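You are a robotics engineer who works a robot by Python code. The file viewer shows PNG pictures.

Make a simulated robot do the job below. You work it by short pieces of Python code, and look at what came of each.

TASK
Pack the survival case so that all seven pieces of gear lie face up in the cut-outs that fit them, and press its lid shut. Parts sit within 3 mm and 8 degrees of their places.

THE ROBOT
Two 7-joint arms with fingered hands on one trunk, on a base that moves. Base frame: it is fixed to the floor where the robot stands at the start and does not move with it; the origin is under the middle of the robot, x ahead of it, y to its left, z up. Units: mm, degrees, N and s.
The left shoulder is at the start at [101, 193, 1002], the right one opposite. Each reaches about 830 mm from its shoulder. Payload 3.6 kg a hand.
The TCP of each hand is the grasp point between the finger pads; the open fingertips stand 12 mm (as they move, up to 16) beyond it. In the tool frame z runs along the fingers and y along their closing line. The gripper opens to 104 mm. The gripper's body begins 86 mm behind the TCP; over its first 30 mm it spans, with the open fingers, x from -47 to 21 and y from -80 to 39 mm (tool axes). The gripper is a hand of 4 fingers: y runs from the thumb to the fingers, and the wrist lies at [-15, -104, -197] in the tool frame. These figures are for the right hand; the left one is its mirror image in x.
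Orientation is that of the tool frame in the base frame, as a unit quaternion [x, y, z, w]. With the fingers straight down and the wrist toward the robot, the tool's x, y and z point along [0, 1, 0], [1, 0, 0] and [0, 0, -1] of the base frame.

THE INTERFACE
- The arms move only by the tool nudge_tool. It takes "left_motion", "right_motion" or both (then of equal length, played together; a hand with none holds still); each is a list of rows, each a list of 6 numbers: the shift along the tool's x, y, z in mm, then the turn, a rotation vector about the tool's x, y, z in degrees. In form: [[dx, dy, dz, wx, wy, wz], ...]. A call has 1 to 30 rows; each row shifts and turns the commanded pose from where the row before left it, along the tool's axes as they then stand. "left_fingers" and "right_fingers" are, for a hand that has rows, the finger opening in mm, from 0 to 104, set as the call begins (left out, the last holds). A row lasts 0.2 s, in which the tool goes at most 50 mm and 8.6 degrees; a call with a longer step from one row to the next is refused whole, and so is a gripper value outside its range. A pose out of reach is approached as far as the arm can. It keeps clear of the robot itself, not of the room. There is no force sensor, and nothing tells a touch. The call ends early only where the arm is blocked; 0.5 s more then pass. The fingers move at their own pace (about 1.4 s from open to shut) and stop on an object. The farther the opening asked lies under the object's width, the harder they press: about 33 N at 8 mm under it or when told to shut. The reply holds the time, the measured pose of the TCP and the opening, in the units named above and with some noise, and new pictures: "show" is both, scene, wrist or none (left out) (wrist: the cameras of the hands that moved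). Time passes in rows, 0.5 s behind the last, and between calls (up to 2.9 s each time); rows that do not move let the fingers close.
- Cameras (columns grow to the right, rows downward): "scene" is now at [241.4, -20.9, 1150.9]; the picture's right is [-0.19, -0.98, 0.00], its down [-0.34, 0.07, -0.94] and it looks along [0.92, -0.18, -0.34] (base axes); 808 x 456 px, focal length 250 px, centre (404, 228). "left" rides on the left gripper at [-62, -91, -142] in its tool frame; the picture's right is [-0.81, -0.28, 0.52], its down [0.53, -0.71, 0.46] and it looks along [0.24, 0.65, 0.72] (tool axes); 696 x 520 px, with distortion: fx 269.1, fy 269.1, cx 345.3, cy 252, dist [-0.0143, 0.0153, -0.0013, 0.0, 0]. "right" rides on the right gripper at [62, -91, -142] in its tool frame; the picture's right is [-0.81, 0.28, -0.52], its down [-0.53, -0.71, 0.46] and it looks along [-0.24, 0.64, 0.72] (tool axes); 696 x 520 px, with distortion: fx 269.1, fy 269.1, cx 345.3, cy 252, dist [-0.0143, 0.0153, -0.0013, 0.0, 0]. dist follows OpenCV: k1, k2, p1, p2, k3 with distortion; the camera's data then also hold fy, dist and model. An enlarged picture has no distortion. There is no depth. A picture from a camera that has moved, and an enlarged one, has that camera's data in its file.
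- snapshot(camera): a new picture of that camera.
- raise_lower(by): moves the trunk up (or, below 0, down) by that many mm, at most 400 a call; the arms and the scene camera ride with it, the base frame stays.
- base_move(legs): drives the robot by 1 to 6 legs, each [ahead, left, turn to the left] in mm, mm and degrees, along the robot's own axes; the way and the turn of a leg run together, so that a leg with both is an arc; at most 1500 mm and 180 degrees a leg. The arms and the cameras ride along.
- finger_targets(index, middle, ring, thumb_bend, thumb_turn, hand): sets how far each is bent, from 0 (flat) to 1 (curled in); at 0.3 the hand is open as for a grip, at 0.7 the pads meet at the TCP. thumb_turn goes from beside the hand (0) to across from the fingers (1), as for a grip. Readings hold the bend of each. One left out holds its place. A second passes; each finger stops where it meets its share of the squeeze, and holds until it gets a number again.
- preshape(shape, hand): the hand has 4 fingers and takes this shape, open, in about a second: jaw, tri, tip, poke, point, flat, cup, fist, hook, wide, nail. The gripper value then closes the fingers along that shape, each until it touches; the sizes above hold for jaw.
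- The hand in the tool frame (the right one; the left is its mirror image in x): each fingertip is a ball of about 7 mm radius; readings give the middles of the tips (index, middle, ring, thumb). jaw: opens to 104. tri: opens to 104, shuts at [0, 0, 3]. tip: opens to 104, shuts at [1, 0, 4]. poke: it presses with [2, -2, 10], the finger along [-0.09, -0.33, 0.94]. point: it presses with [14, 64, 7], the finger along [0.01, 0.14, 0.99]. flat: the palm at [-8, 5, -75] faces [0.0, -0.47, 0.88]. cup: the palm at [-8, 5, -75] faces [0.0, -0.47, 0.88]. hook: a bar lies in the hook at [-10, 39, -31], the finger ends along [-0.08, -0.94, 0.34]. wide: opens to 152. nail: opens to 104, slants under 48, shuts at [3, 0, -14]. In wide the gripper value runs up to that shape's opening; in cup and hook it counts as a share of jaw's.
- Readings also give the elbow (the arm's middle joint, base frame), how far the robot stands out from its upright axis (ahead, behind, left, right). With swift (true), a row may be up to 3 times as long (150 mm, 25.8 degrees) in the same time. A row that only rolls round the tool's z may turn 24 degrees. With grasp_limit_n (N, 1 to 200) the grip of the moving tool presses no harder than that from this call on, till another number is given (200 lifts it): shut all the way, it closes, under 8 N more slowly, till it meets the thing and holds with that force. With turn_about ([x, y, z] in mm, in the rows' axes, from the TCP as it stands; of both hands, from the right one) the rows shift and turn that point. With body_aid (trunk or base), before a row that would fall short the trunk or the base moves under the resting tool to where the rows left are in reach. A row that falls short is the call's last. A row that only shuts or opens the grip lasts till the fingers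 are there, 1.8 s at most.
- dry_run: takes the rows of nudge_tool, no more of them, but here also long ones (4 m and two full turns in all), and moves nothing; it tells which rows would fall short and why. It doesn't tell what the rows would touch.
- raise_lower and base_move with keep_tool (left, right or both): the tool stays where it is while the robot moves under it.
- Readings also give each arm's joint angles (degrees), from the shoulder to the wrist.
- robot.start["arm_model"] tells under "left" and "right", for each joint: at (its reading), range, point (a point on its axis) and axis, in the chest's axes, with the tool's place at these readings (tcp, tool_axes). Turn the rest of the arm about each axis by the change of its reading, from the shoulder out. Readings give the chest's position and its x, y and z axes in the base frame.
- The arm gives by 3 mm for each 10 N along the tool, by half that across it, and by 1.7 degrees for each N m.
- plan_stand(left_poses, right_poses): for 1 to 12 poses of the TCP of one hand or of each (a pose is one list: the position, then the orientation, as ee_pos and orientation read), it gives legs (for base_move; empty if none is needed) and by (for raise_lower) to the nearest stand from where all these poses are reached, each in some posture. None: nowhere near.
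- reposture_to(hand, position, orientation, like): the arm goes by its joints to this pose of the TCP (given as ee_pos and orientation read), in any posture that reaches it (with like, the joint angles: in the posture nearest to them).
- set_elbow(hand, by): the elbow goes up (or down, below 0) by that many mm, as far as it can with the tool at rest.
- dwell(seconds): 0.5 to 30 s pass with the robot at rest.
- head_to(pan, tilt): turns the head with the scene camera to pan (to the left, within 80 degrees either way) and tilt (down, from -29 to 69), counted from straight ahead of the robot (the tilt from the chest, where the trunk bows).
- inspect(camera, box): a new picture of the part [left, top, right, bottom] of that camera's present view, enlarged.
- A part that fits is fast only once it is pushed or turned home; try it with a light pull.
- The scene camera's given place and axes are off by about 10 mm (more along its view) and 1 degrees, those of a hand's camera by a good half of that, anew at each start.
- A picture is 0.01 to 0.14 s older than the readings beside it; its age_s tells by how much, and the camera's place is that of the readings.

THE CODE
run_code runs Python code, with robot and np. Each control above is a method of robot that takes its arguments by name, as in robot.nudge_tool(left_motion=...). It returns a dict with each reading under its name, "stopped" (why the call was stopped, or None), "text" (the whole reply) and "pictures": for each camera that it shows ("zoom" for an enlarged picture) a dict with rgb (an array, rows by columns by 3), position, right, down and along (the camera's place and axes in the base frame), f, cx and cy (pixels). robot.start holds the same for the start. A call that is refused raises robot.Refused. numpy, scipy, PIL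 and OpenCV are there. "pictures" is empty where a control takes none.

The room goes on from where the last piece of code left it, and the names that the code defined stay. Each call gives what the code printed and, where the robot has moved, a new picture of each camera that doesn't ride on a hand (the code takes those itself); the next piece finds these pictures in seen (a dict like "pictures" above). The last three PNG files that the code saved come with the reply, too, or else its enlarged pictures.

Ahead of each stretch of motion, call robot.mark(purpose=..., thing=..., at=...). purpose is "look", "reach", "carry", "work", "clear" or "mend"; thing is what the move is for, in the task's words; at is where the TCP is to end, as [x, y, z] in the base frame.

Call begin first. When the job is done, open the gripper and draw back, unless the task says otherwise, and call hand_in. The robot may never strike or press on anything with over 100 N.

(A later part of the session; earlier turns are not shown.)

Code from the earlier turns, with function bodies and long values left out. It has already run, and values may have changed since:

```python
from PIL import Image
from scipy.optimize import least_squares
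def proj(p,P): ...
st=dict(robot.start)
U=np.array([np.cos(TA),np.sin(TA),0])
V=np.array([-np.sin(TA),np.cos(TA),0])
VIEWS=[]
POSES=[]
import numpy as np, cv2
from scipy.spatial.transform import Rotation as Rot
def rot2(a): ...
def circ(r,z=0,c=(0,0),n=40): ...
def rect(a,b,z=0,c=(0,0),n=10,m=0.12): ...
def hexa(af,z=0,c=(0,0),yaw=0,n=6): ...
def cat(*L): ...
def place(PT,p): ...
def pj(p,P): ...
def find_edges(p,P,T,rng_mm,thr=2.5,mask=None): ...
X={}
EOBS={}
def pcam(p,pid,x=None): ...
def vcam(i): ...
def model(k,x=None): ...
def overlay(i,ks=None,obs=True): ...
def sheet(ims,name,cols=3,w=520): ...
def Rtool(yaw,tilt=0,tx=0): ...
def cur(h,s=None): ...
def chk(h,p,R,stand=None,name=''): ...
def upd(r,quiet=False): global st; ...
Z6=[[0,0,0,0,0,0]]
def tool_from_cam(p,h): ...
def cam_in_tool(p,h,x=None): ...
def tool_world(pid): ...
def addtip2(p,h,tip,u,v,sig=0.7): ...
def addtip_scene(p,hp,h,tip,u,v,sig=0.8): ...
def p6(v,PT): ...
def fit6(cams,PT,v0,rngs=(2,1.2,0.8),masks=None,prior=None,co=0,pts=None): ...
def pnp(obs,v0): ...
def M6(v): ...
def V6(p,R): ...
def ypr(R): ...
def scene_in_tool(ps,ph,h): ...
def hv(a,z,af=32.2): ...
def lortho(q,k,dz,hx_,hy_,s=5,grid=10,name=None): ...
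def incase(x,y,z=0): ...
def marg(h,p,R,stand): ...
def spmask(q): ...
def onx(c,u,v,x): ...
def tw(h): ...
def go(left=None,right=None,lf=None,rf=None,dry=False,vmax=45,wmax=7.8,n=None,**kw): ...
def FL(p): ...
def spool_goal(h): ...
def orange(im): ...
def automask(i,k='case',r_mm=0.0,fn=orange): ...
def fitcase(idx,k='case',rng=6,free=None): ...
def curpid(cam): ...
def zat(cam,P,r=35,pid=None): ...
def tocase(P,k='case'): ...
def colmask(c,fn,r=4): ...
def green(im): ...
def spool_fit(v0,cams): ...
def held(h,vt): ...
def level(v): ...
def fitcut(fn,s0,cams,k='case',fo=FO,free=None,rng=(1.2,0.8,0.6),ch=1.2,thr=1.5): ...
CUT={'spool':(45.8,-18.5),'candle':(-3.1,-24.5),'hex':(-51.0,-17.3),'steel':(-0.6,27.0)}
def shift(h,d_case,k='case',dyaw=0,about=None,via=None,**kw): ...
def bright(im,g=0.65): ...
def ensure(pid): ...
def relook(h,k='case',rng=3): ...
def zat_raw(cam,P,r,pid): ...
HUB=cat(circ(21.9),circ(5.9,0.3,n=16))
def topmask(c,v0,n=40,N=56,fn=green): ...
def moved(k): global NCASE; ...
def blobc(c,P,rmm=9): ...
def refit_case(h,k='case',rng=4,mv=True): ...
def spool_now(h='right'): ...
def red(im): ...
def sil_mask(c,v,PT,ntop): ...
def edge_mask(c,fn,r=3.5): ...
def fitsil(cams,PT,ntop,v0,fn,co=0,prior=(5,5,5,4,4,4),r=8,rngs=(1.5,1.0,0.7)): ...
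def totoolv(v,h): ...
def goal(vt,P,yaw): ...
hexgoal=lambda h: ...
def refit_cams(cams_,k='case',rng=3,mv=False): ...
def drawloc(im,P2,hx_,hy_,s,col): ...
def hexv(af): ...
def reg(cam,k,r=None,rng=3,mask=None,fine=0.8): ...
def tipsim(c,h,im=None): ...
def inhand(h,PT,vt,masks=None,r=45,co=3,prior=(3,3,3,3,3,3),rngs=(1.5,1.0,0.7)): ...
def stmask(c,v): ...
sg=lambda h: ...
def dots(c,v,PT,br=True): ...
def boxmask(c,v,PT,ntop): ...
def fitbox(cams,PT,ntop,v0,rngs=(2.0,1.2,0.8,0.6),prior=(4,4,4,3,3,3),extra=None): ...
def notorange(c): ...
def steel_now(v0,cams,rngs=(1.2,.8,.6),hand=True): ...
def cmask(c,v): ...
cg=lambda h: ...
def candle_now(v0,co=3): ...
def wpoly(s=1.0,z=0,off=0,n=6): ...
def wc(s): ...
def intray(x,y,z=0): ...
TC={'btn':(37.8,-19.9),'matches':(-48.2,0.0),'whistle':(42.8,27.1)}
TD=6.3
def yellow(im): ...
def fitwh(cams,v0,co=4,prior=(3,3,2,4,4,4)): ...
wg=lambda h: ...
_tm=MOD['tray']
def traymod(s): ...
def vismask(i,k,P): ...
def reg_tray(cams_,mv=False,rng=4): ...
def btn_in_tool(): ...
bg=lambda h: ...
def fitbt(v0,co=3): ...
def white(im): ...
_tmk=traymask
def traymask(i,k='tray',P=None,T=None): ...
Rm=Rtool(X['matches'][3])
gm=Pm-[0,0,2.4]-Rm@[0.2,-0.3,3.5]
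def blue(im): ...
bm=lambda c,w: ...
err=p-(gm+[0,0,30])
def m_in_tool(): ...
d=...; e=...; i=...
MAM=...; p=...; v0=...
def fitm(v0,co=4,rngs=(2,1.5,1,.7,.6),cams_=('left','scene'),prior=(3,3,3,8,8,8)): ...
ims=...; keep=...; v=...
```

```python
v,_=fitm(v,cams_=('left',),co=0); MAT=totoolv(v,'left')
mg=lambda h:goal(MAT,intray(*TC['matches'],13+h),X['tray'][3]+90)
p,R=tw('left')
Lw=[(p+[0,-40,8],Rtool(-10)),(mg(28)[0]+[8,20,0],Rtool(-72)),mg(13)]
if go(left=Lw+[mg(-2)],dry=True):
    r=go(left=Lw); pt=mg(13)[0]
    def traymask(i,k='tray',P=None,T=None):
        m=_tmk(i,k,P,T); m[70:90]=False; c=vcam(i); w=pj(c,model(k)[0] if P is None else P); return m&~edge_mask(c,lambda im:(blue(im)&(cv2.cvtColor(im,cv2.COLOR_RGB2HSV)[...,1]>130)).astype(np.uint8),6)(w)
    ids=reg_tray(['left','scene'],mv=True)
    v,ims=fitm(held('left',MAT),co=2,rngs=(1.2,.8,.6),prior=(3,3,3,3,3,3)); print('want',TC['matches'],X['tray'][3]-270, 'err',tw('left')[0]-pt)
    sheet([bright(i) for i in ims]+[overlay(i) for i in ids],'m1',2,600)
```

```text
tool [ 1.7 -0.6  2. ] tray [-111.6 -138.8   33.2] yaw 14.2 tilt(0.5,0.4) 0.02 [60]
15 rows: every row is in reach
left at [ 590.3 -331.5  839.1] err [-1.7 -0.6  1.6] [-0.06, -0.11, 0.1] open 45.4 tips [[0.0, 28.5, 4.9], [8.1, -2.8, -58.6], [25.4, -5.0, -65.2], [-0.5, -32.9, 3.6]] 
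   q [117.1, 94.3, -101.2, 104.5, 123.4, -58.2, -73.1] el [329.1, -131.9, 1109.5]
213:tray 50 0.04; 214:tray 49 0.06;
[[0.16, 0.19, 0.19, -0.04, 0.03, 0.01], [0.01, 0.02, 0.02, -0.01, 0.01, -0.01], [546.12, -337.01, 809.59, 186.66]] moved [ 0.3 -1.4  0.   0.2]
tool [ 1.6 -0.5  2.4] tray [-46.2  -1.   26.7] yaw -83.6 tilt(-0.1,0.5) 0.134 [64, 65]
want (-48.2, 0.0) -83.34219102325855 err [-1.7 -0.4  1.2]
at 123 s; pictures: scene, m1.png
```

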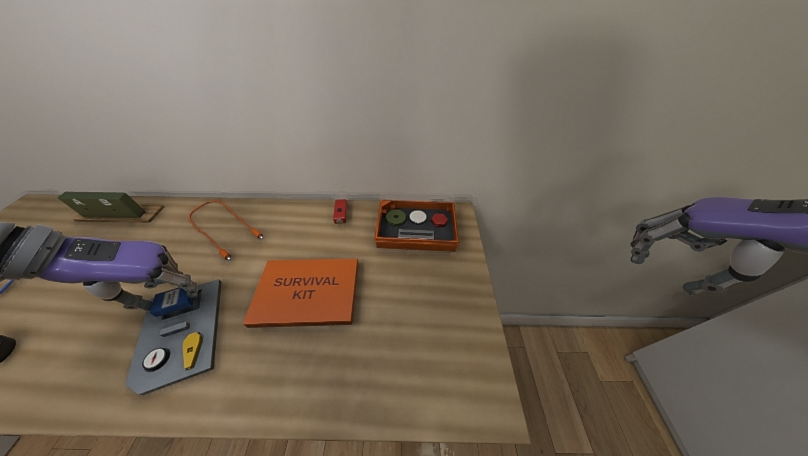

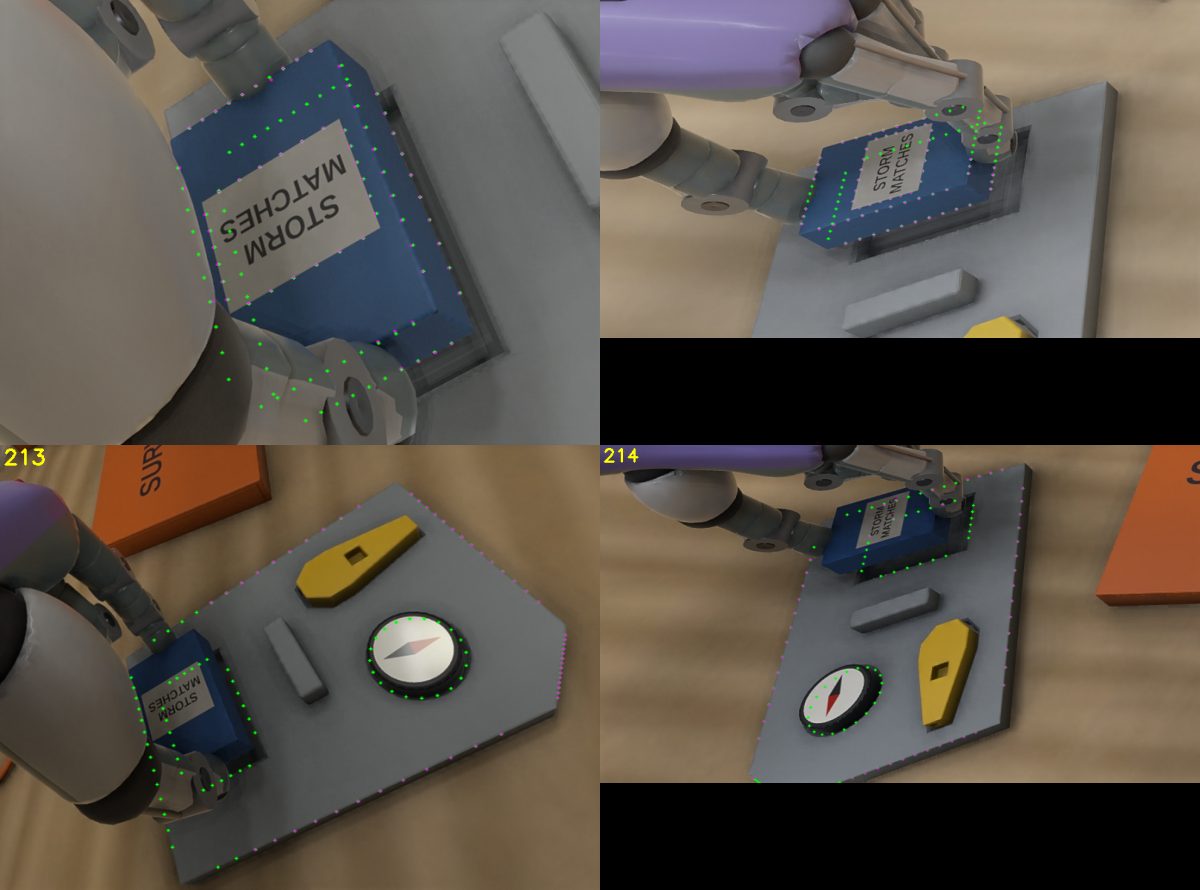

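```python
MAT=totoolv(v,'left'); e=tocase(v[:3],'tray'); T=np.array(TC['matches'])
r=shift('left',[*(0.75*(T-e[:2])),14.8-e[2]],k='tray',dyaw=0.25,about=v[:3],via=-4,vmax=6)
def mlook():
    reg_tray(['left','scene']); v,ims=fitm(held('left',MAT),co=2,rngs=(1.2,.8,.6),prior=(3,3,3,3,3,3)); return v,ims,tocase(v[:3],'tray')
v,ims,e=mlook()
if np.linalg.norm(e[:2]-T)>1.4:
    r=shift('left',[*(T-e[:2]),0],k='tray',n=1); v,ims,e=mlook()
if np.linalg.norm(e[:2]-T)<1.4:
    r=shift('left',[*(T-e[:2]),10.6-e[2]],k='tray',via=-0.6,n=2); v,ims,e=mlook()
    if np.linalg.norm(e[:2]-T)<1.3 and e[2]<13:
        robot.mark(purpose='clear',thing='matchbox',at=FL(cur('left')[0]+[0,0,40]))
        r=upd(robot.nudge_tool(left_motion=Z6,left_fingers=60),True); print(st['left_fingertips'])
        ids=reg_tray(['left','scene'],mv=True,rng=8)
        v0=np.r_[intray(*T,13-TD),0,0,X['tray'][3]-270]; cams=[zat('left',v0[:3],32),zat('scene',v0[:3],30)]
        v,ims,res,n=fit6(cams,cat(rect(51.9,35.9,n=10),rect(21,28.9,0.3,n=6)),v0,masks=[edge_mask(c,blue,14) for c in cams],co=3,prior=[3,3,3,4,4,4]); print('seated',tocase(v[:3],'tray'),ypr(M6(v)),round(res,3),n)
sheet([bright(i) for i in ims],'m1',2,700)
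```

```text
left at [ 591.2 -332.1  824.8] err [-0.7 -0.2 -2. ] [-0.05, 0.01, -0.16] open 45.4 tips [[0.0, 28.5, 4.9], [8.1, -2.8, -58.6], [25.4, -5.0, -65.2], [-0.5, -32.9, 3.6]] 
   q [115.8, 93.5, -102.2, 103.6, 123.9, -56.3, -74.6] el [335.3, -131.0, 1110.2]
215:tray 50 0.09; 216:tray 45 0.04;
[[-0.01, -0.06, -0.8, 0.02, 0.02, -0.03], [-0.0, 0.03, 0.0, -0.01, -0.0, -0.01]] 
tool [ 1.7 -0.9  1.5] tray [-46.8  -1.   14.3] yaw -83.3 tilt(0.1,0.3) 0.105 [60, 66]
left at [ 593.6 -331.1  825. ] err [ 1.2  1.5 -0.4] [0.1, 0.13, -0.02] open 45.4 tips [[0.0, 28.5, 4.9], [8.1, -2.8, -58.6], [25.4, -5.0, -65.2], [-0.5, -32.9, 3.6]] 
   q [115.8, 93.1, -102.2, 103.2, 124.0, -56.3, -74.6] el [334.4, -132.0, 1109.7]
217:tray 49 0.04; 218:tray 47 0.07;
[[-0.15, -0.79, 0.1, 0.11, -0.02, -0.05], [-0.01, 0.03, 0.02, -0.02, 0.0, -0.01]] 
tool [ 1.7 -0.8  2. ] tray [-49.1  -0.2  14. ] yaw -83.4 tilt(-0.1,0.4) 0.074 [60, 66]
left at [ 593.9 -333.5  822.3] err [ 1.5 -1.2  0.1] [0.03, -0.12, -0.04] open 45.4 tips [[0.0, 28.5, 4.9], [8.1, -2.8, -58.6], [25.4, -5.0, -65.2], [-0.5, -32.9, 3.6]] 
   q [115.4, 92.8, -102.4, 103.3, 124.1, -55.6, -74.7] el [334.5, -131.4, 1110.1]
219:tray 50 0.07; 220:tray 54 0.24;
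[[0.6, -0.17, -0.5, -0.01, 0.11, -0.07], [-0.04, 0.02, 0.03, -0.01, -0.0, -0.01]] 
tool [ 1.7 -0.7  2.2] tray [-48.6   0.9  10.4] yaw -83.5 tilt(0.0,0.5) 0.084 [63, 64]
[[0.7, 36.3, 3.6], [8.4, -4.7, -48.9], [24.7, -6.9, -57.0], [0.3, -37.6, 2.8]]
221:tray 50 0.02; 222:tray 48 0.09;
[[0.3, -0.19, -0.06, 0.02, 0.05, -0.02], [-0.03, -0.03, 0.06, 0.01, 0.02, 0.01], [546.71, -337.41, 809.6, 186.34]] moved [ 0.6 -0.4  0.  -0.3]
seated [-47.5   0.6   7.4] yaw -83.3 tilt(0.1,0.1) 0.11 [58, 62]
at 127 s; pictures: scene, m1.png
```

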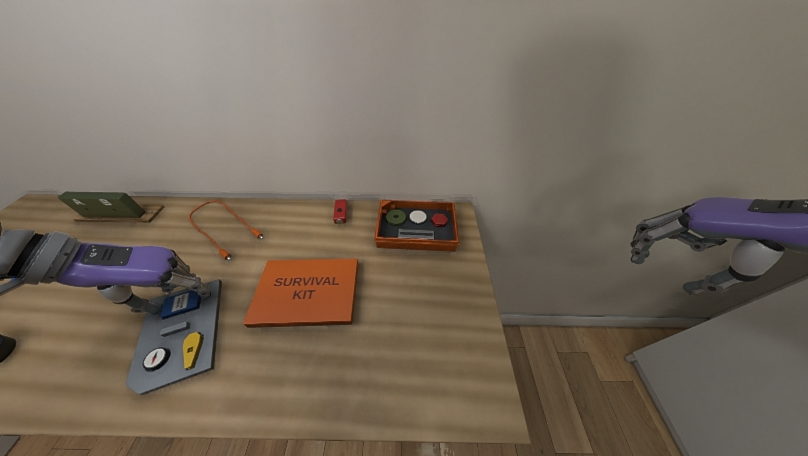

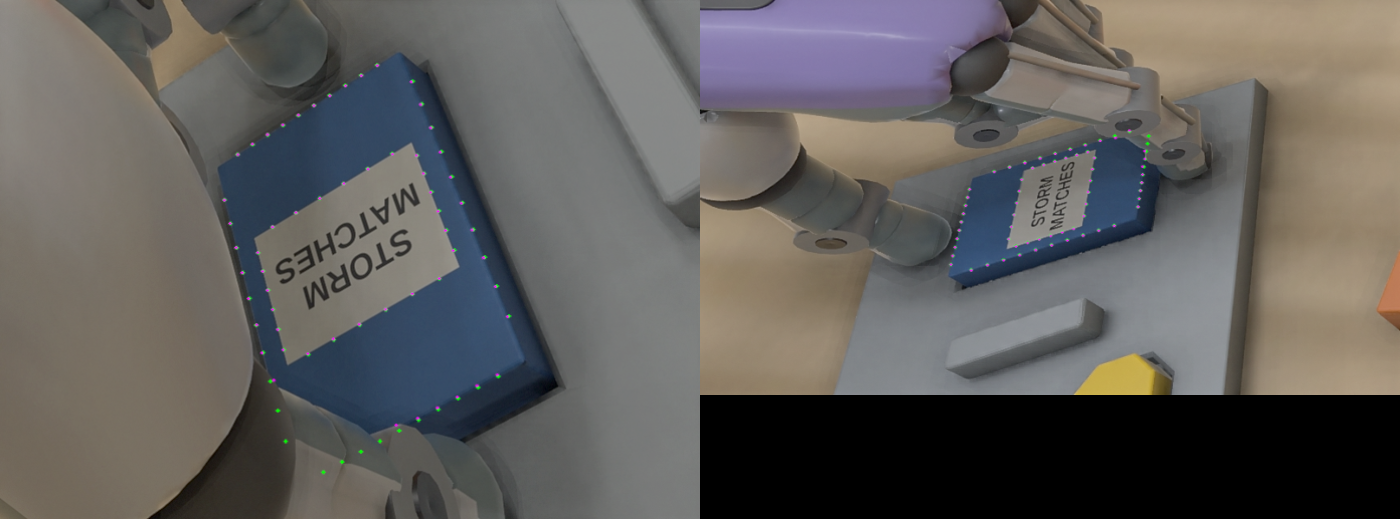

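```python
robot.mark(purpose='reach',thing='tray',at=FL(intray(0,0,12.5)))
r=upd(robot.raise_lower(by=70))
r=upd(robot.preshape(shape='tri',hand='left'),True); print(st['left_fingertips'],st['left_opening'])
def traymask(i,k='tray',P=None,T=None):
    m=_tmk(i,k,P,T); m[70:]=False; return m
ids=reg_tray(['left','scene'],mv=True,rng=5)
def fithandle(L):
    def f(s,O=None):
        r_=[]
        for (c,pz),o in zip(L,O): Q=place(rect(s[2],s[3],s[4],s[:2],n=6,m=.2),pz)[0]; r_.append(((pj(c,Q[o[:,0].astype(int)])-o[:,1:3])*o[:,3:5]).sum(1)*o[:,5])
        return np.concatenate(r_)
    s=np.array([-0.5,0,9.5,35.5,9.0])
    for rg in (1.5,1,.7):
        O=[find_edges(c,*place(rect(s[2],s[3],s[4],s[:2],n=6,m=.2),pz),rg,thr=1.0) for c,pz in L]; r_=least_squares(f,s,args=(O,),loss='cauchy',f_scale=.2); s=r_.x
    return s,np.median(np.abs(r_.fun))
L=[(vcam(i),X[[k for (j,k) in EOBS if j==i][0]]) for i in (6,18,27,79,99,161,213,214)]
print(fithandle(L))
chk('left',intray(0,0,12.5),Rtool(X['tray'][3]-180),None,'tray'); chk('left',intray(0,0,45),Rtool(X['tray'][3]-180),None,'tray hi'); chk('left',incase(0,0,12),Rtool(X['case'][3]-180),None,'tray in')
sheet([overlay(i) for i in ids],'m1',2,700)
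Image.fromarray(bright(zat('scene',incase(0,0,-15),55)['rgb'],.8)).save('m2.png')
```

```text
left [591.7, -334.5, 890.3] yaw -83.2 z [0.009, -0.01, -1.0] open 60.7 q [86.2, 90.8, -78.6, 101.1, 125.1, -55.2, -75.3] el [339.5, -133.3, 1180.3]
right [394.2, -1045.7, 999.5] yaw 20.4 z [0.001, 0.004, -1.0] open 46.1 q [81.8, 104.1, -59.5, 121.3, 108.8, -47.9, -22.4] el [13.8, -1086.6, 1229.1]
t 128.2 base [116.4, -596.6, -15.2] chest [161.8, -608.2, 1198.2] [0.8637, -0.2349, -0.4459] out [451.0, 260.0, 595.0, 566.0]
[[-8.2, 55.4, 4.0], [9.2, 54.4, 4.7], [24.6, -7.2, -55.8], [-0.1, -58.8, 1.8]] 100.6
223:tray 52 0.03; 224:tray 52 0.08;
[[-0.12, -0.51, -0.24, 0.11, -0.01, -0.05], [-0.06, -0.03, 0.01, 0.01, -0.02, 0.02], [546.78, -336.87, 809.58, 186.4]] moved [ 0.1  0.5 -0.   0.1]
(array([ 0. ,  0. ,  9.4, 35.3, 10.1]), np.float64(0.08026337130922157))
tray left err 0.0 margin 10 [ 36  94 -54 134  13 -54 100] elbow [ 328 -130 1191]
tray hi left err 0.0 margin 6 [ 45  98 -59 138  19 -55  97] elbow [ 319 -128 1214]
tray in left err 0.0 margin 35 [ 92  12 -68  54  93 -68 -62] elbow [ 516 -466 1068]
at 129 s; pictures: scene, m1.png, m2.png
```

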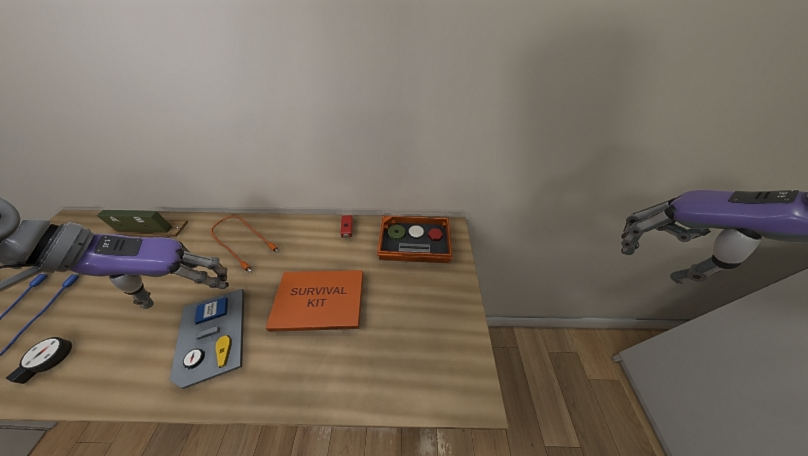

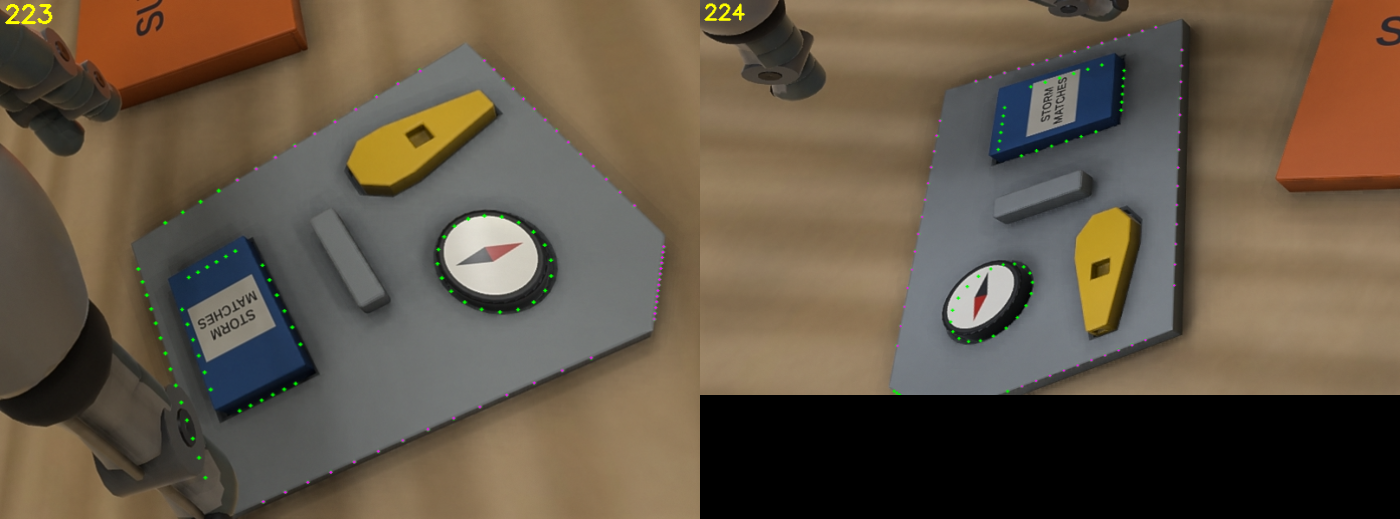

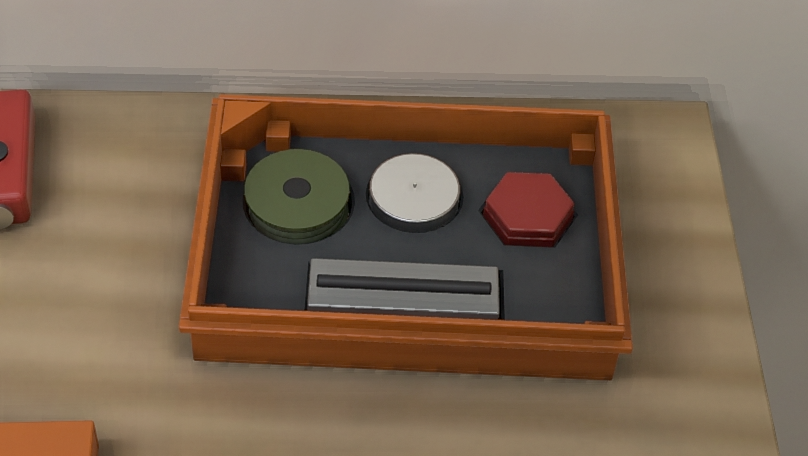

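```python
refit_cams(['scene','right'],mv=True)
def two(P,r=30): return [zat('scene',P,r),zat('right',P,r)]
out=[]
v0=np.r_[incase(*CUT['spool'],-14),0,0,0]; cams=two(v0[:3]); v,ims,res,n=fit6(cams,HUB,v0,masks=[topmask(c,v0) for c in cams],prior=[3,3,3,4,4,4]); print('spool',tocase(v[:3]),ypr(M6(v)),round(res,2),n,CUT['spool']); out+=ims[1:]
v0=np.r_[incase(*CUT['candle'],-16),0,0,0]; cams=two(v0[:3]); v,ims,res,n=fit6(cams,circ(18.4),v0,prior=[3,3,3,4,4,4]); print('candle',tocase(v[:3]),ypr(M6(v)),round(res,2),n,CUT['candle']); out+=ims[1:]
v0=np.r_[incase(*CUT['hex'],-14.5),0,0,X['case'][3]-90]; cams=two(v0[:3]); v,ims,res,n=fit6(cams,hexa(31.6,-.25),v0,masks=[sil_mask(c,v0,hexa(31.6),36) for c in cams],prior=[3,3,3,4,4,4]); print('hex',tocase(v[:3]),ypr(M6(v)),round(res,2),n,CUT['hex']); out+=ims[1:]
v0=np.r_[incase(*CUT['steel'],-18),0,0,X['case'][3]-180]; v,ims=steel_now(v0,two(v0[:3],45)); out+=ims[1:]
sheet([bright(i) for i in out],'m1',4,380)
cs=zat('scene',incase(0,0,-15),55)
Image.fromarray(np.vstack([lortho(cs,'case',dz,90,62,s=5) for dz in (-12,0)])).save('m2.png')
```

```text
225:case 96 0.06; 226:case 96 0.09;
[[-0.07, -0.04, -0.0, 0.02, -0.02, 0.0], [-0.06, 0.17, -0.07, -0.03, -0.01, -0.02], [663.39, -774.37, 834.29, 71.98]] moved [ 0.6  0.2 -0.   0. ]
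spool [ 46.6 -18.2 -13.6] yaw -0.0 tilt(-1.1,-0.6) 0.06 [35, 34] (45.8, -18.5)
candle [ -2.8 -23.  -15.5] yaw 0.0 tilt(-2.4,0.1) 0.12 [40, 40] (-3.1, -24.5)
hex [-51.1 -16.9 -13.4] yaw -17.8 tilt(0.8,0.2) 0.03 [18, 18] (-51.0, -17.3)
steel [  0.5  27.4 -17.9] yaw -107.7 tilt(-0.6,-0.2) 0.046 [40, 39]
at 129 s; pictures: m1.png, m2.png
```

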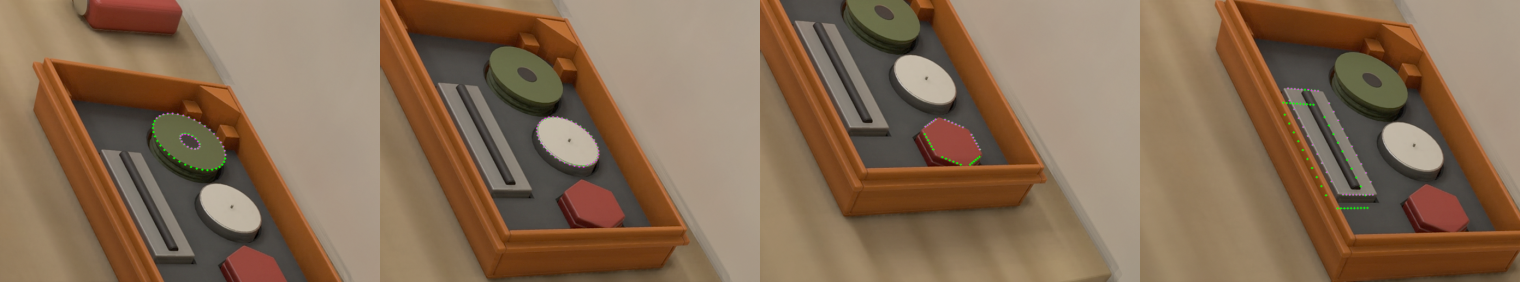

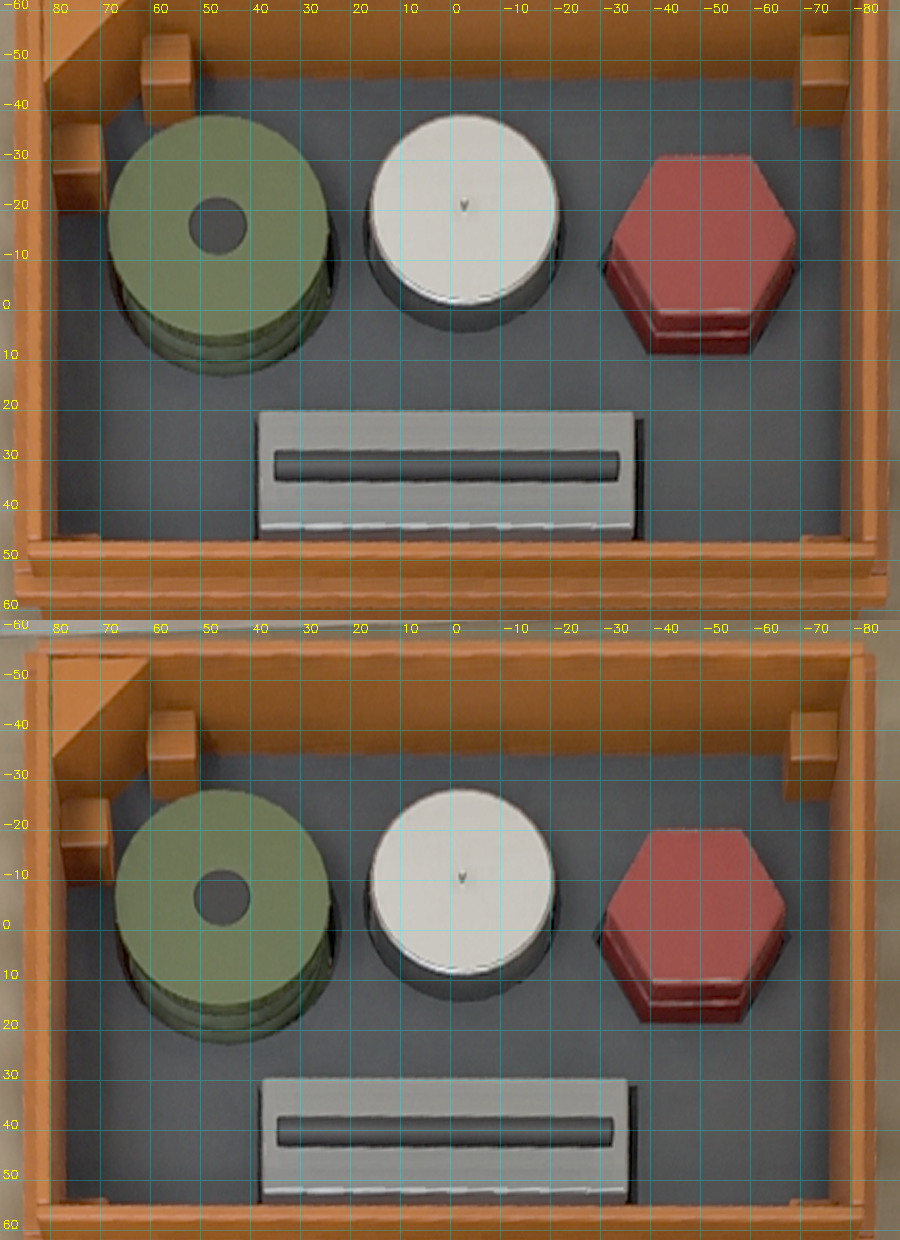

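```python
Rh=Rtool(X['tray'][3]-180); gh=intray(0,0,12.4)-Rh@[0.3,-0.8,0]
p,R=tw('left')
Lw=[(gh+[25,0,50],Rtool(-25)),(gh+[0,0,26],Rh)]
print(go(left=Lw+[(gh,Rh)],dry=True))
pT=gh+[0,0,26]
if go(left=Lw+[(gh,Rh)],dry=True):
    r=go(left=Lw,lf=21)
    ids=reg_tray(['left','scene'],rng=5)
    p,R=tw('left'); print('handle in tool',R.T@(intray(0,0,10)-p),'yaw',ypr(R.T@rot2(X['tray'][3])))
    cams=[zat('left',intray(0,0,15),40),zat('scene',intray(0,0,20),40)]
    sheet([tipsim(c,'left',bright(c['rgb'])) for c in cams],'m1',2,700)
```

```text
14 rows: every row is in reach
True
14 rows: every row is in reach
left at [ 549.  -338.9  849.4] err [ 1.4 -1.8  1.4] [0.31, -0.13, -0.03] open 20.2 tips [[-7.8, 16.7, 4.6], [8.6, 18.3, 3.7], [24.6, -7.2, -55.8], [0.6, -18.4, 2.5]] 
   q [81.1, 96.1, -92.7, 138.0, 19.5, -57.1, 92.3] el [309.4, -122.6, 1188.6]
227:tray 28 0.07; 228:tray 45 0.07;
[[0.31, -0.09, -0.82, 0.01, 0.07, 0.01], [-0.05, -0.05, 0.0, 0.02, -0.02, 0.02]] 
handle in tool [ 2.8 -1.5 30.2] yaw yaw -90.1 tilt(0.2,0.1)
at 132 s; pictures: scene, m1.png
```

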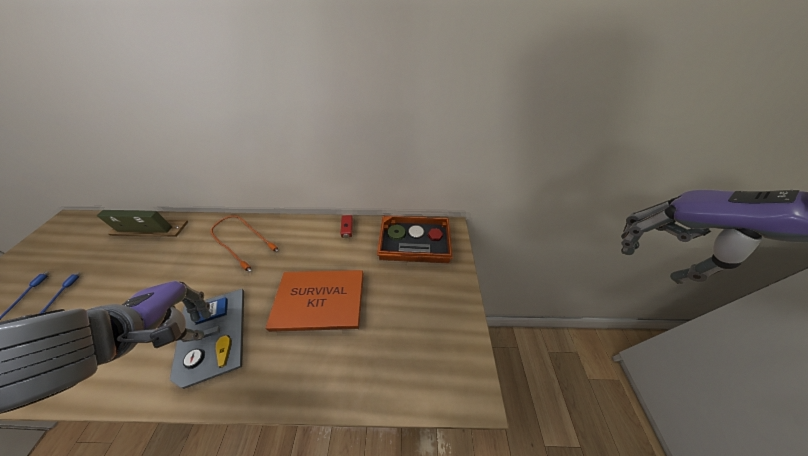

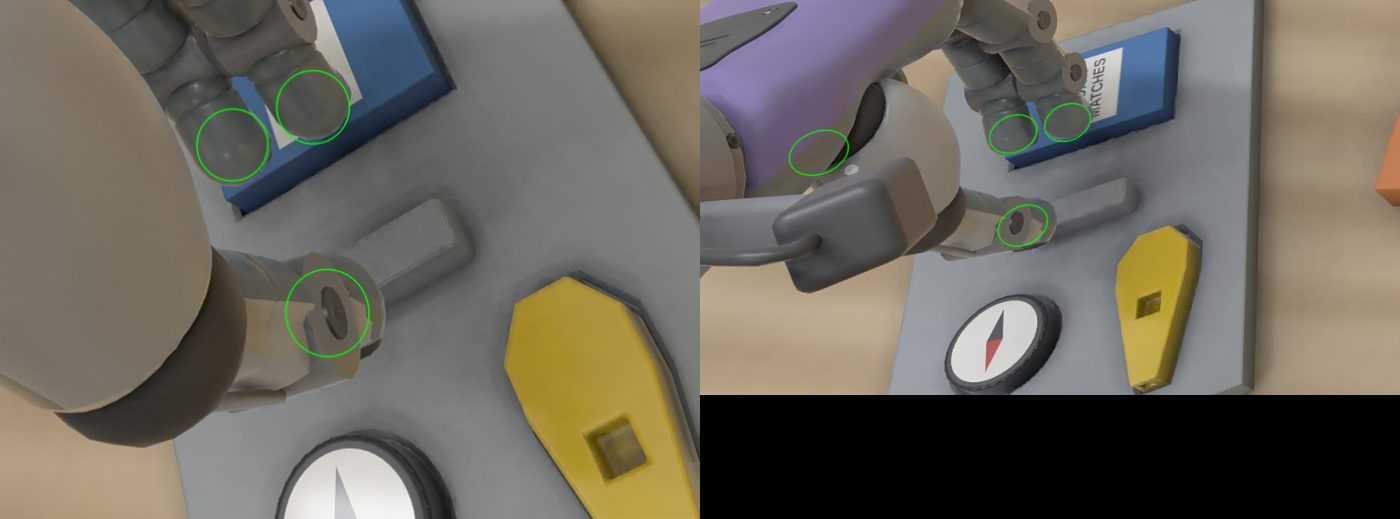

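```python
def h_in_tool():
    reg_tray(['left','scene'],rng=4); p,R=tw('left'); e=R.T@(intray(0,0,10)-p); print('handle in tool',e); return e
e=R.T@(intray(0,0,10)-p); d=e-[0.3,-0.4,2.9]
r=upd(robot.nudge_tool(left_motion=[[float(d[0]*.7),float(d[1]*.7),9,0,0,0],[0,0,10,0,0,0],[0,0,float(d[2]-19-3),0,0,0],[0,0,3,0,0,0]]),True)
e=h_in_tool()
cams=[zat('left',intray(0,0,8),32),zat('scene',intray(0,0,10),30)]
sheet([tipsim(c,'left',bright(c['rgb'])) for c in cams],'m1',2,700)
```

```text
229:tray 30 0.08; 230:tray 42 0.10;
[[1.03, -0.45, -0.64, 0.05, 0.16, -0.02], [-0.07, -0.05, -0.0, 0.01, -0.03, 0.03]] 
handle in tool [0.9 0.2 2.7]
at 133 s; pictures: scene, m1.png
```

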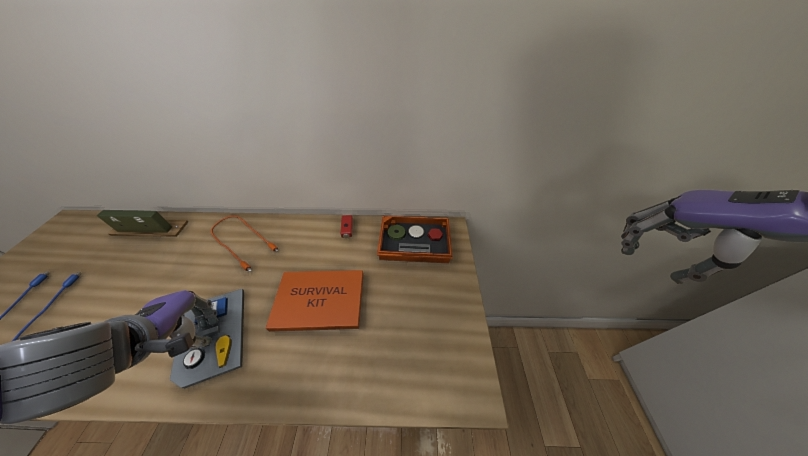

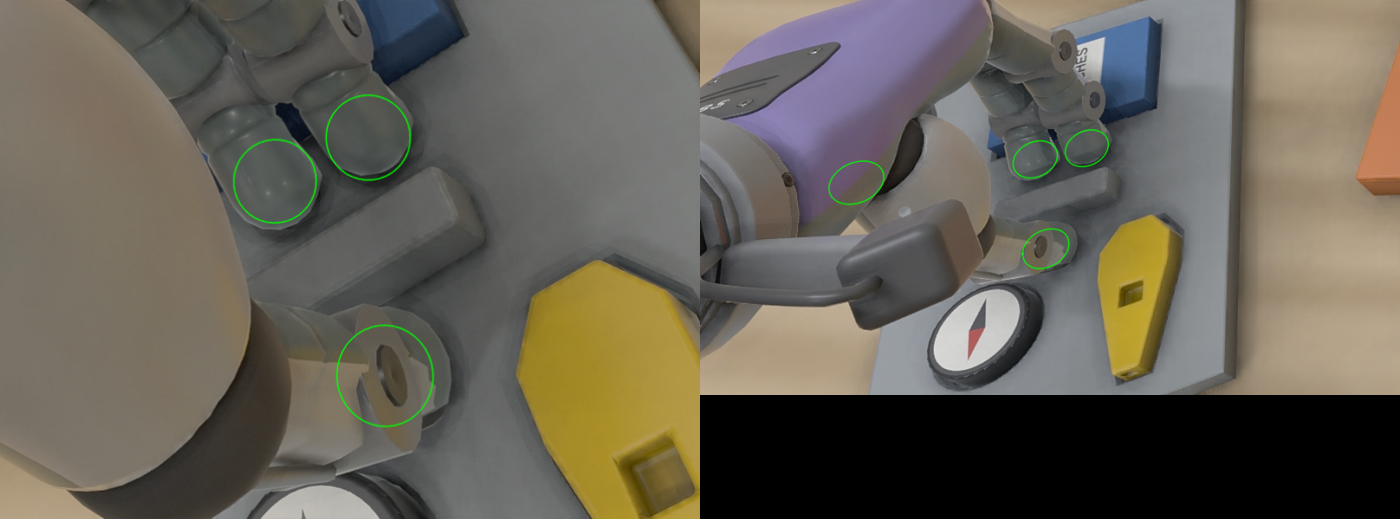

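```python
r=upd(robot.nudge_tool(left_motion=[[0.4,0.3,1.3,0,0,0]]),True)
r=upd(robot.nudge_tool(left_motion=Z6,left_fingers=0,grasp_limit_n=20),True); print(st['left_opening'],st['left_fingertips'])
reg_tray(['left','scene'],mv=True,rng=5); p,R=tw('left'); print('handle in tool',R.T@(intray(0,0,10)-p))
TRT=totoolv(np.r_[X['tray'][:3],0,0,X['tray'][3]-360],'left')
robot.mark(purpose='carry',thing='tray',at=FL(incase(0,0,8)))
r=go(left=[(p+[0,0,10],R)],vmax=4); print(st['left_opening'])
TRM=cat(_tm(X['sh_tray']),circ(12.6,6.7,(37.6,-19.8),n=24))
def fittray(v0,cams_=('left',),co=3,rngs=(2,1.2,.8,.6),prior=(3,3,3,4,4,4),r=85,extra=None):
    cams=[zat(cm,v0[:3],r) for cm in cams_]; ms=[]
    for cm,c in zip(cams_,cams):
        P=p6(v0,TRM)[0]; m=np.ones(len(P),bool)
        if cm=='left':
            pid=curpid(cm); m=np.array([cv2.pointPolygonTest(HP2,(float(a),float(b)),False)<0 for a,b in proj(pcam(POSES[pid]['full'],pid),P)])
        hsv=cv2.cvtColor(c['rgb'],cv2.COLOR_RGB2HSV); bad=cv2.dilate(((hsv[...,0]>115)&(hsv[...,0]<150)&(hsv[...,1]>70)).astype(np.uint8),np.ones((15,15),np.uint8)); w=pj(c,P); H,W=bad.shape
        ms.append(m&(bad[np.clip(w[:,1].astype(int),0,H-1),np.clip(w[:,0].astype(int),0,W-1)]==0))
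    v,ims,res,n=fit6(cams,TRM,v0,masks=ms,co=co,rngs=rngs,prior=prior); print('tool',totoolv(v,'left')[:3],'world',v[:3],'case',tocase(v[:3]),ypr(M6(v)),round(res,3),n); return v,ims
HP2=np.array([(-5,225),(240,170),(285,175),(345,260),(360,300),(375,345),(330,375),(290,385),(230,350),(95,465),(-5,525)],np.float32)
v,ims=fittray(held('left',TRT)); w,ims2=fittray(v,('scene',))
sheet(ims+ims2,'m1',2,760)
```

```text
8.0 [[-8.9, 9.6, 4.3], [9.4, 8.3, 4.2], [24.6, -7.2, -55.8], [-0.1, -14.0, 2.5]]
231:tray 29 0.04; 232:tray 42 0.05;
[[-0.15, -0.16, -0.33, 0.01, -0.03, 0.02], [-0.01, -0.01, -0.0, 0.0, -0.01, 0.01], [546.49, -337.15, 809.56, 186.53]] moved [-0.3 -0.3 -0.   0.1]
handle in tool [ 0.3 -0.9  2.4]
left at [ 547.4 -335.1  829.4] err [-0.   2.3 -2.5] [0.03, 0.11, 0.07] open 5.4 tips [[-8.5, 7.7, 2.9], [12.7, 6.5, 2.7], [25.0, -6.3, -65.2], [-0.5, -11.1, 2.6]] 
   q [78.7, 94.4, -94.2, 135.5, 15.4, -55.3, 95.1] el [313.5, -125.7, 1182.1]
5.4
tool [-0.5 -1.5 11.6] world [ 546.  -335.6  817.9] case [380.9 247.4 -16.4] yaw -171.9 tilt(-0.1,-0.8) 0.095 [52]
tool [-0.4 -1.1 13.2] world [ 546.3 -335.5  816.3] case [381.1 247.1 -18. ] yaw -169.8 tilt(0.5,-1.4) 0.093 [72]
at 136 s; pictures: scene, m1.png
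```

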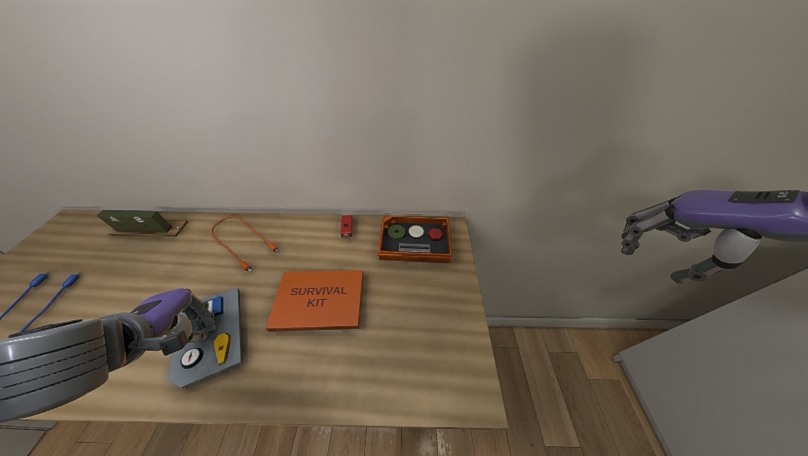

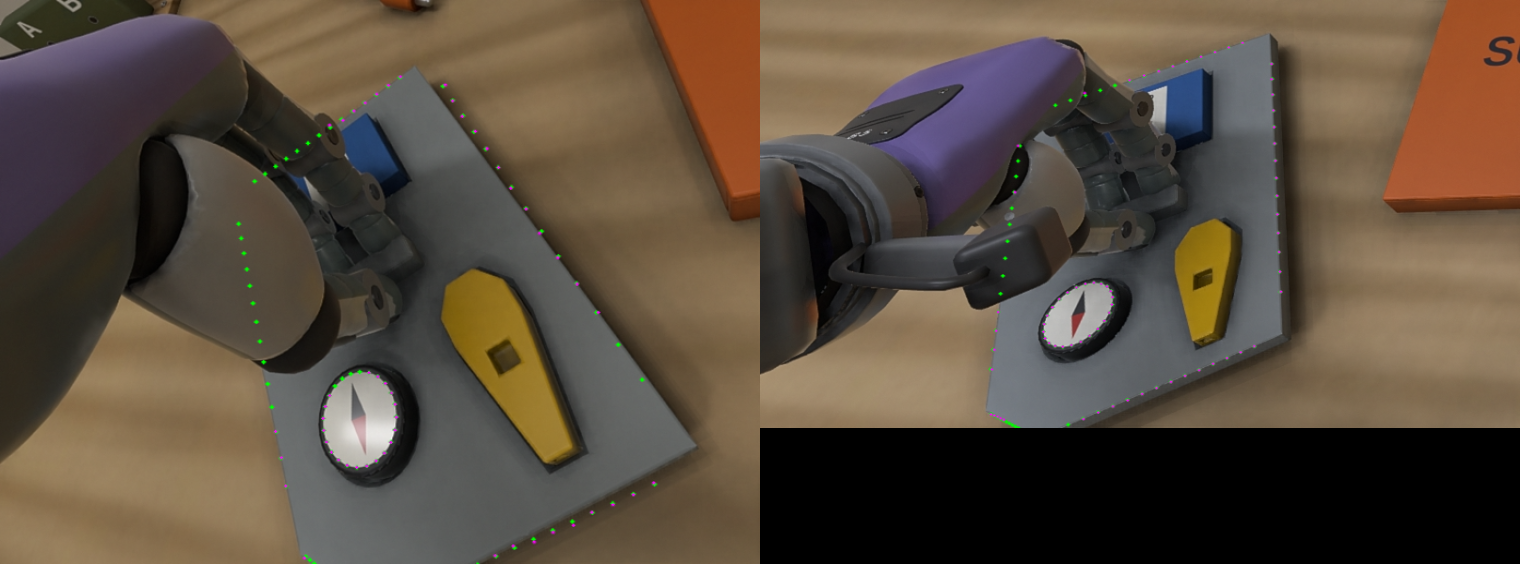

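```python
v,ims=fittray(w,('left',),co=2,rngs=(2.5,1.5,1,.7)); print(ypr(tw('left')[1].T@M6(v)))
cams=[zat('left',v[:3]+[0,0,8],22),zat('scene',v[:3]+[0,0,8],15)]
sheet(ims+[bright(c['rgb']) for c in cams],'m1',2,700)
```

```text
tool [ 1.  -1.  11.9] world [ 546.3 -334.1  817.5] case [382.4 247.6 -16.7] yaw -169.5 tilt(0.7,-0.9) 0.04 [54]
yaw -94.3 tilt(-0.7,0.6)
at 136 s; pictures: m1.png
```

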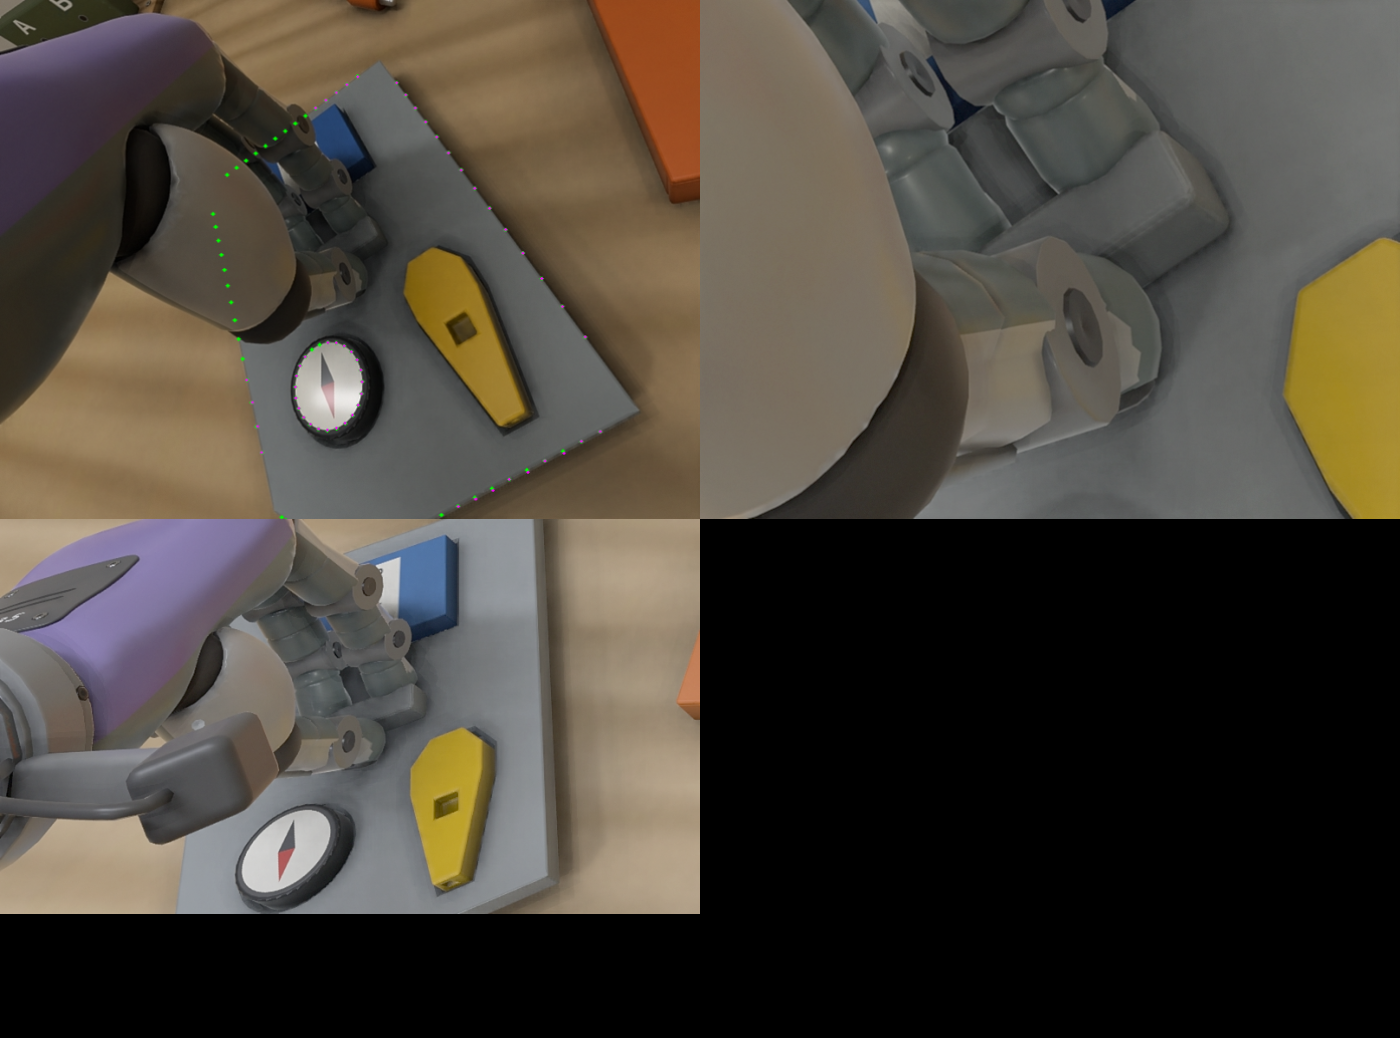

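```python
TRT=totoolv(v,'left')
def tg(P,yaw): return goal(TRT,P,yaw)
y0=-169.5; yF=X['case'][3]-360
W1=[tg(v[:3]+[4,-2,14],y0),tg(v[:3]+[35,-15,30],y0-8)]
W2=[tg(720*U-330*V+[0,0,856],y0-58),tg(785*U-500*V+[0,0,860],yF+3),tg(incase(0,10,24),yF),tg(incase(0,0,17),yF)]
print(go(left=W1+W2+[tg(incase(0,0,-4),yF)],dry=True))
r=go(left=W1,vmax=10,wmax=3)
v,ims=fittray(held('left',TRT),co=3); print(ypr(tw('left')[1].T@M6(v)))
sheet(ims,'m1',1,696)
```

```text
19 rows: every row is in reach
True
left at [ 582.8 -351.6  858.9] err [ 0.7 -1.6 -0.6] [0.16, 0.07, 0.17] open 4.0 tips [[-10.5, 8.1, 3.5], [12.2, 6.7, 4.0], [25.7, -3.7, -65.8], [1.6, -11.5, 3.1]] 
   q [81.6, 94.2, -87.3, 132.7, 27.5, -50.2, 80.0] el [316.3, -127.2, 1185.3]
tool [ 1.1 -1.6 12.2] world [ 581.3 -350.5  846.7] case [377.7 209.2  12.4] yaw 178.3 tilt(-0.8,0.4) 0.049 [54]
yaw -89.9 tilt(-0.2,-0.2)
at 138 s; pictures: scene, m1.png
```

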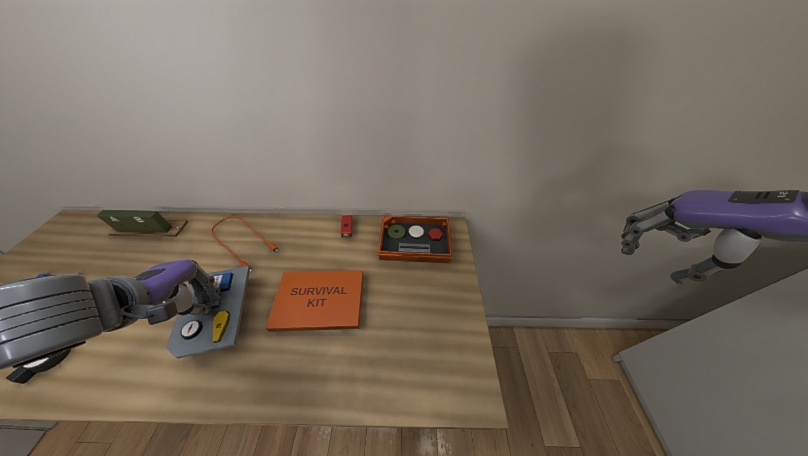

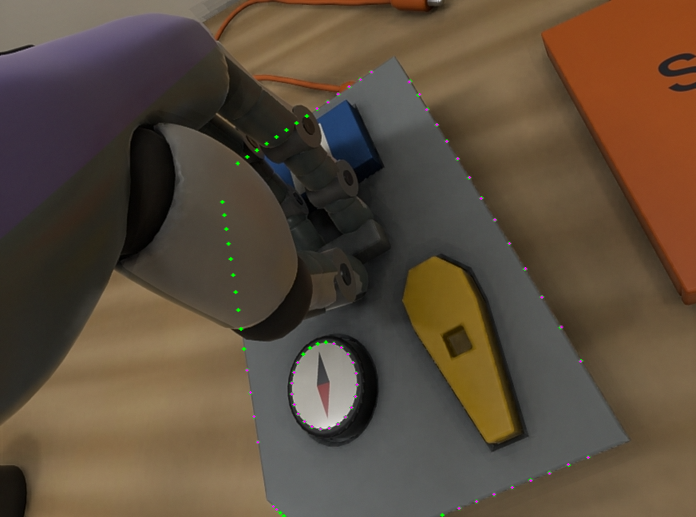

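```python
TRT=totoolv(v,'left')
W2=[tg(720*U-330*V+[0,0,856],y0-58),tg(785*U-500*V+[0,0,860],yF+3),tg(incase(0,10,24),yF),tg(incase(0,0,17),yF)]
r=go(left=W2,vmax=30,wmax=6.5)
def refit_case_vis(cams_,mv=False): return refit_cams(cams_,mv=mv)
ids=refit_cams(['left','scene','right'])
v,ims=fittray(held('left',TRT),co=4); print(ypr(tw('left')[1].T@M6(v)))
w,ims2=fittray(v,('left','scene','right'),co=2)
sheet(ims2+[overlay(i) for i in ids],'m1',3,520)
```

```text
left at [ 658.6 -775.9  866.7] err [-3.3 -0.3  3.3] [-0.43, -0.23, 0.11] open 4.0 tips [[-7.0, 6.3, 3.7], [8.5, 8.5, 3.8], [25.7, -3.7, -65.8], [2.8, -11.3, 1.8]] 
   q [100.2, 15.1, -84.1, 58.2, 107.4, -61.1, -59.6] el [531.3, -454.0, 1103.8]
233:case 17 0.09; 234:case 44 0.15; 235:case 48 0.13;
[[0.76, -1.25, 0.37, 0.19, 0.08, -0.11], [-0.01, -0.05, 0.0, 0.02, -0.01, 0.0], [-0.05, 0.02, -0.01, -0.02, -0.03, -0.01]] 
tool [ 1.1 -4.2 15.5] world [ 658.8 -773.   851.1] case [-0.1  4.8 16.9] yaw 71.6 tilt(-2.5,-0.1) 0.132 [28]
yaw -89.5 tilt(-2.4,1.1)
tool [ 0.8 -3.8 15.4] world [ 658.4 -773.3  851.2] case [-0.5  5.1 16.9] yaw 71.3 tilt(-2.0,-0.6) 0.346 [35, 37, 36]
at 142 s; pictures: scene, m1.png
```

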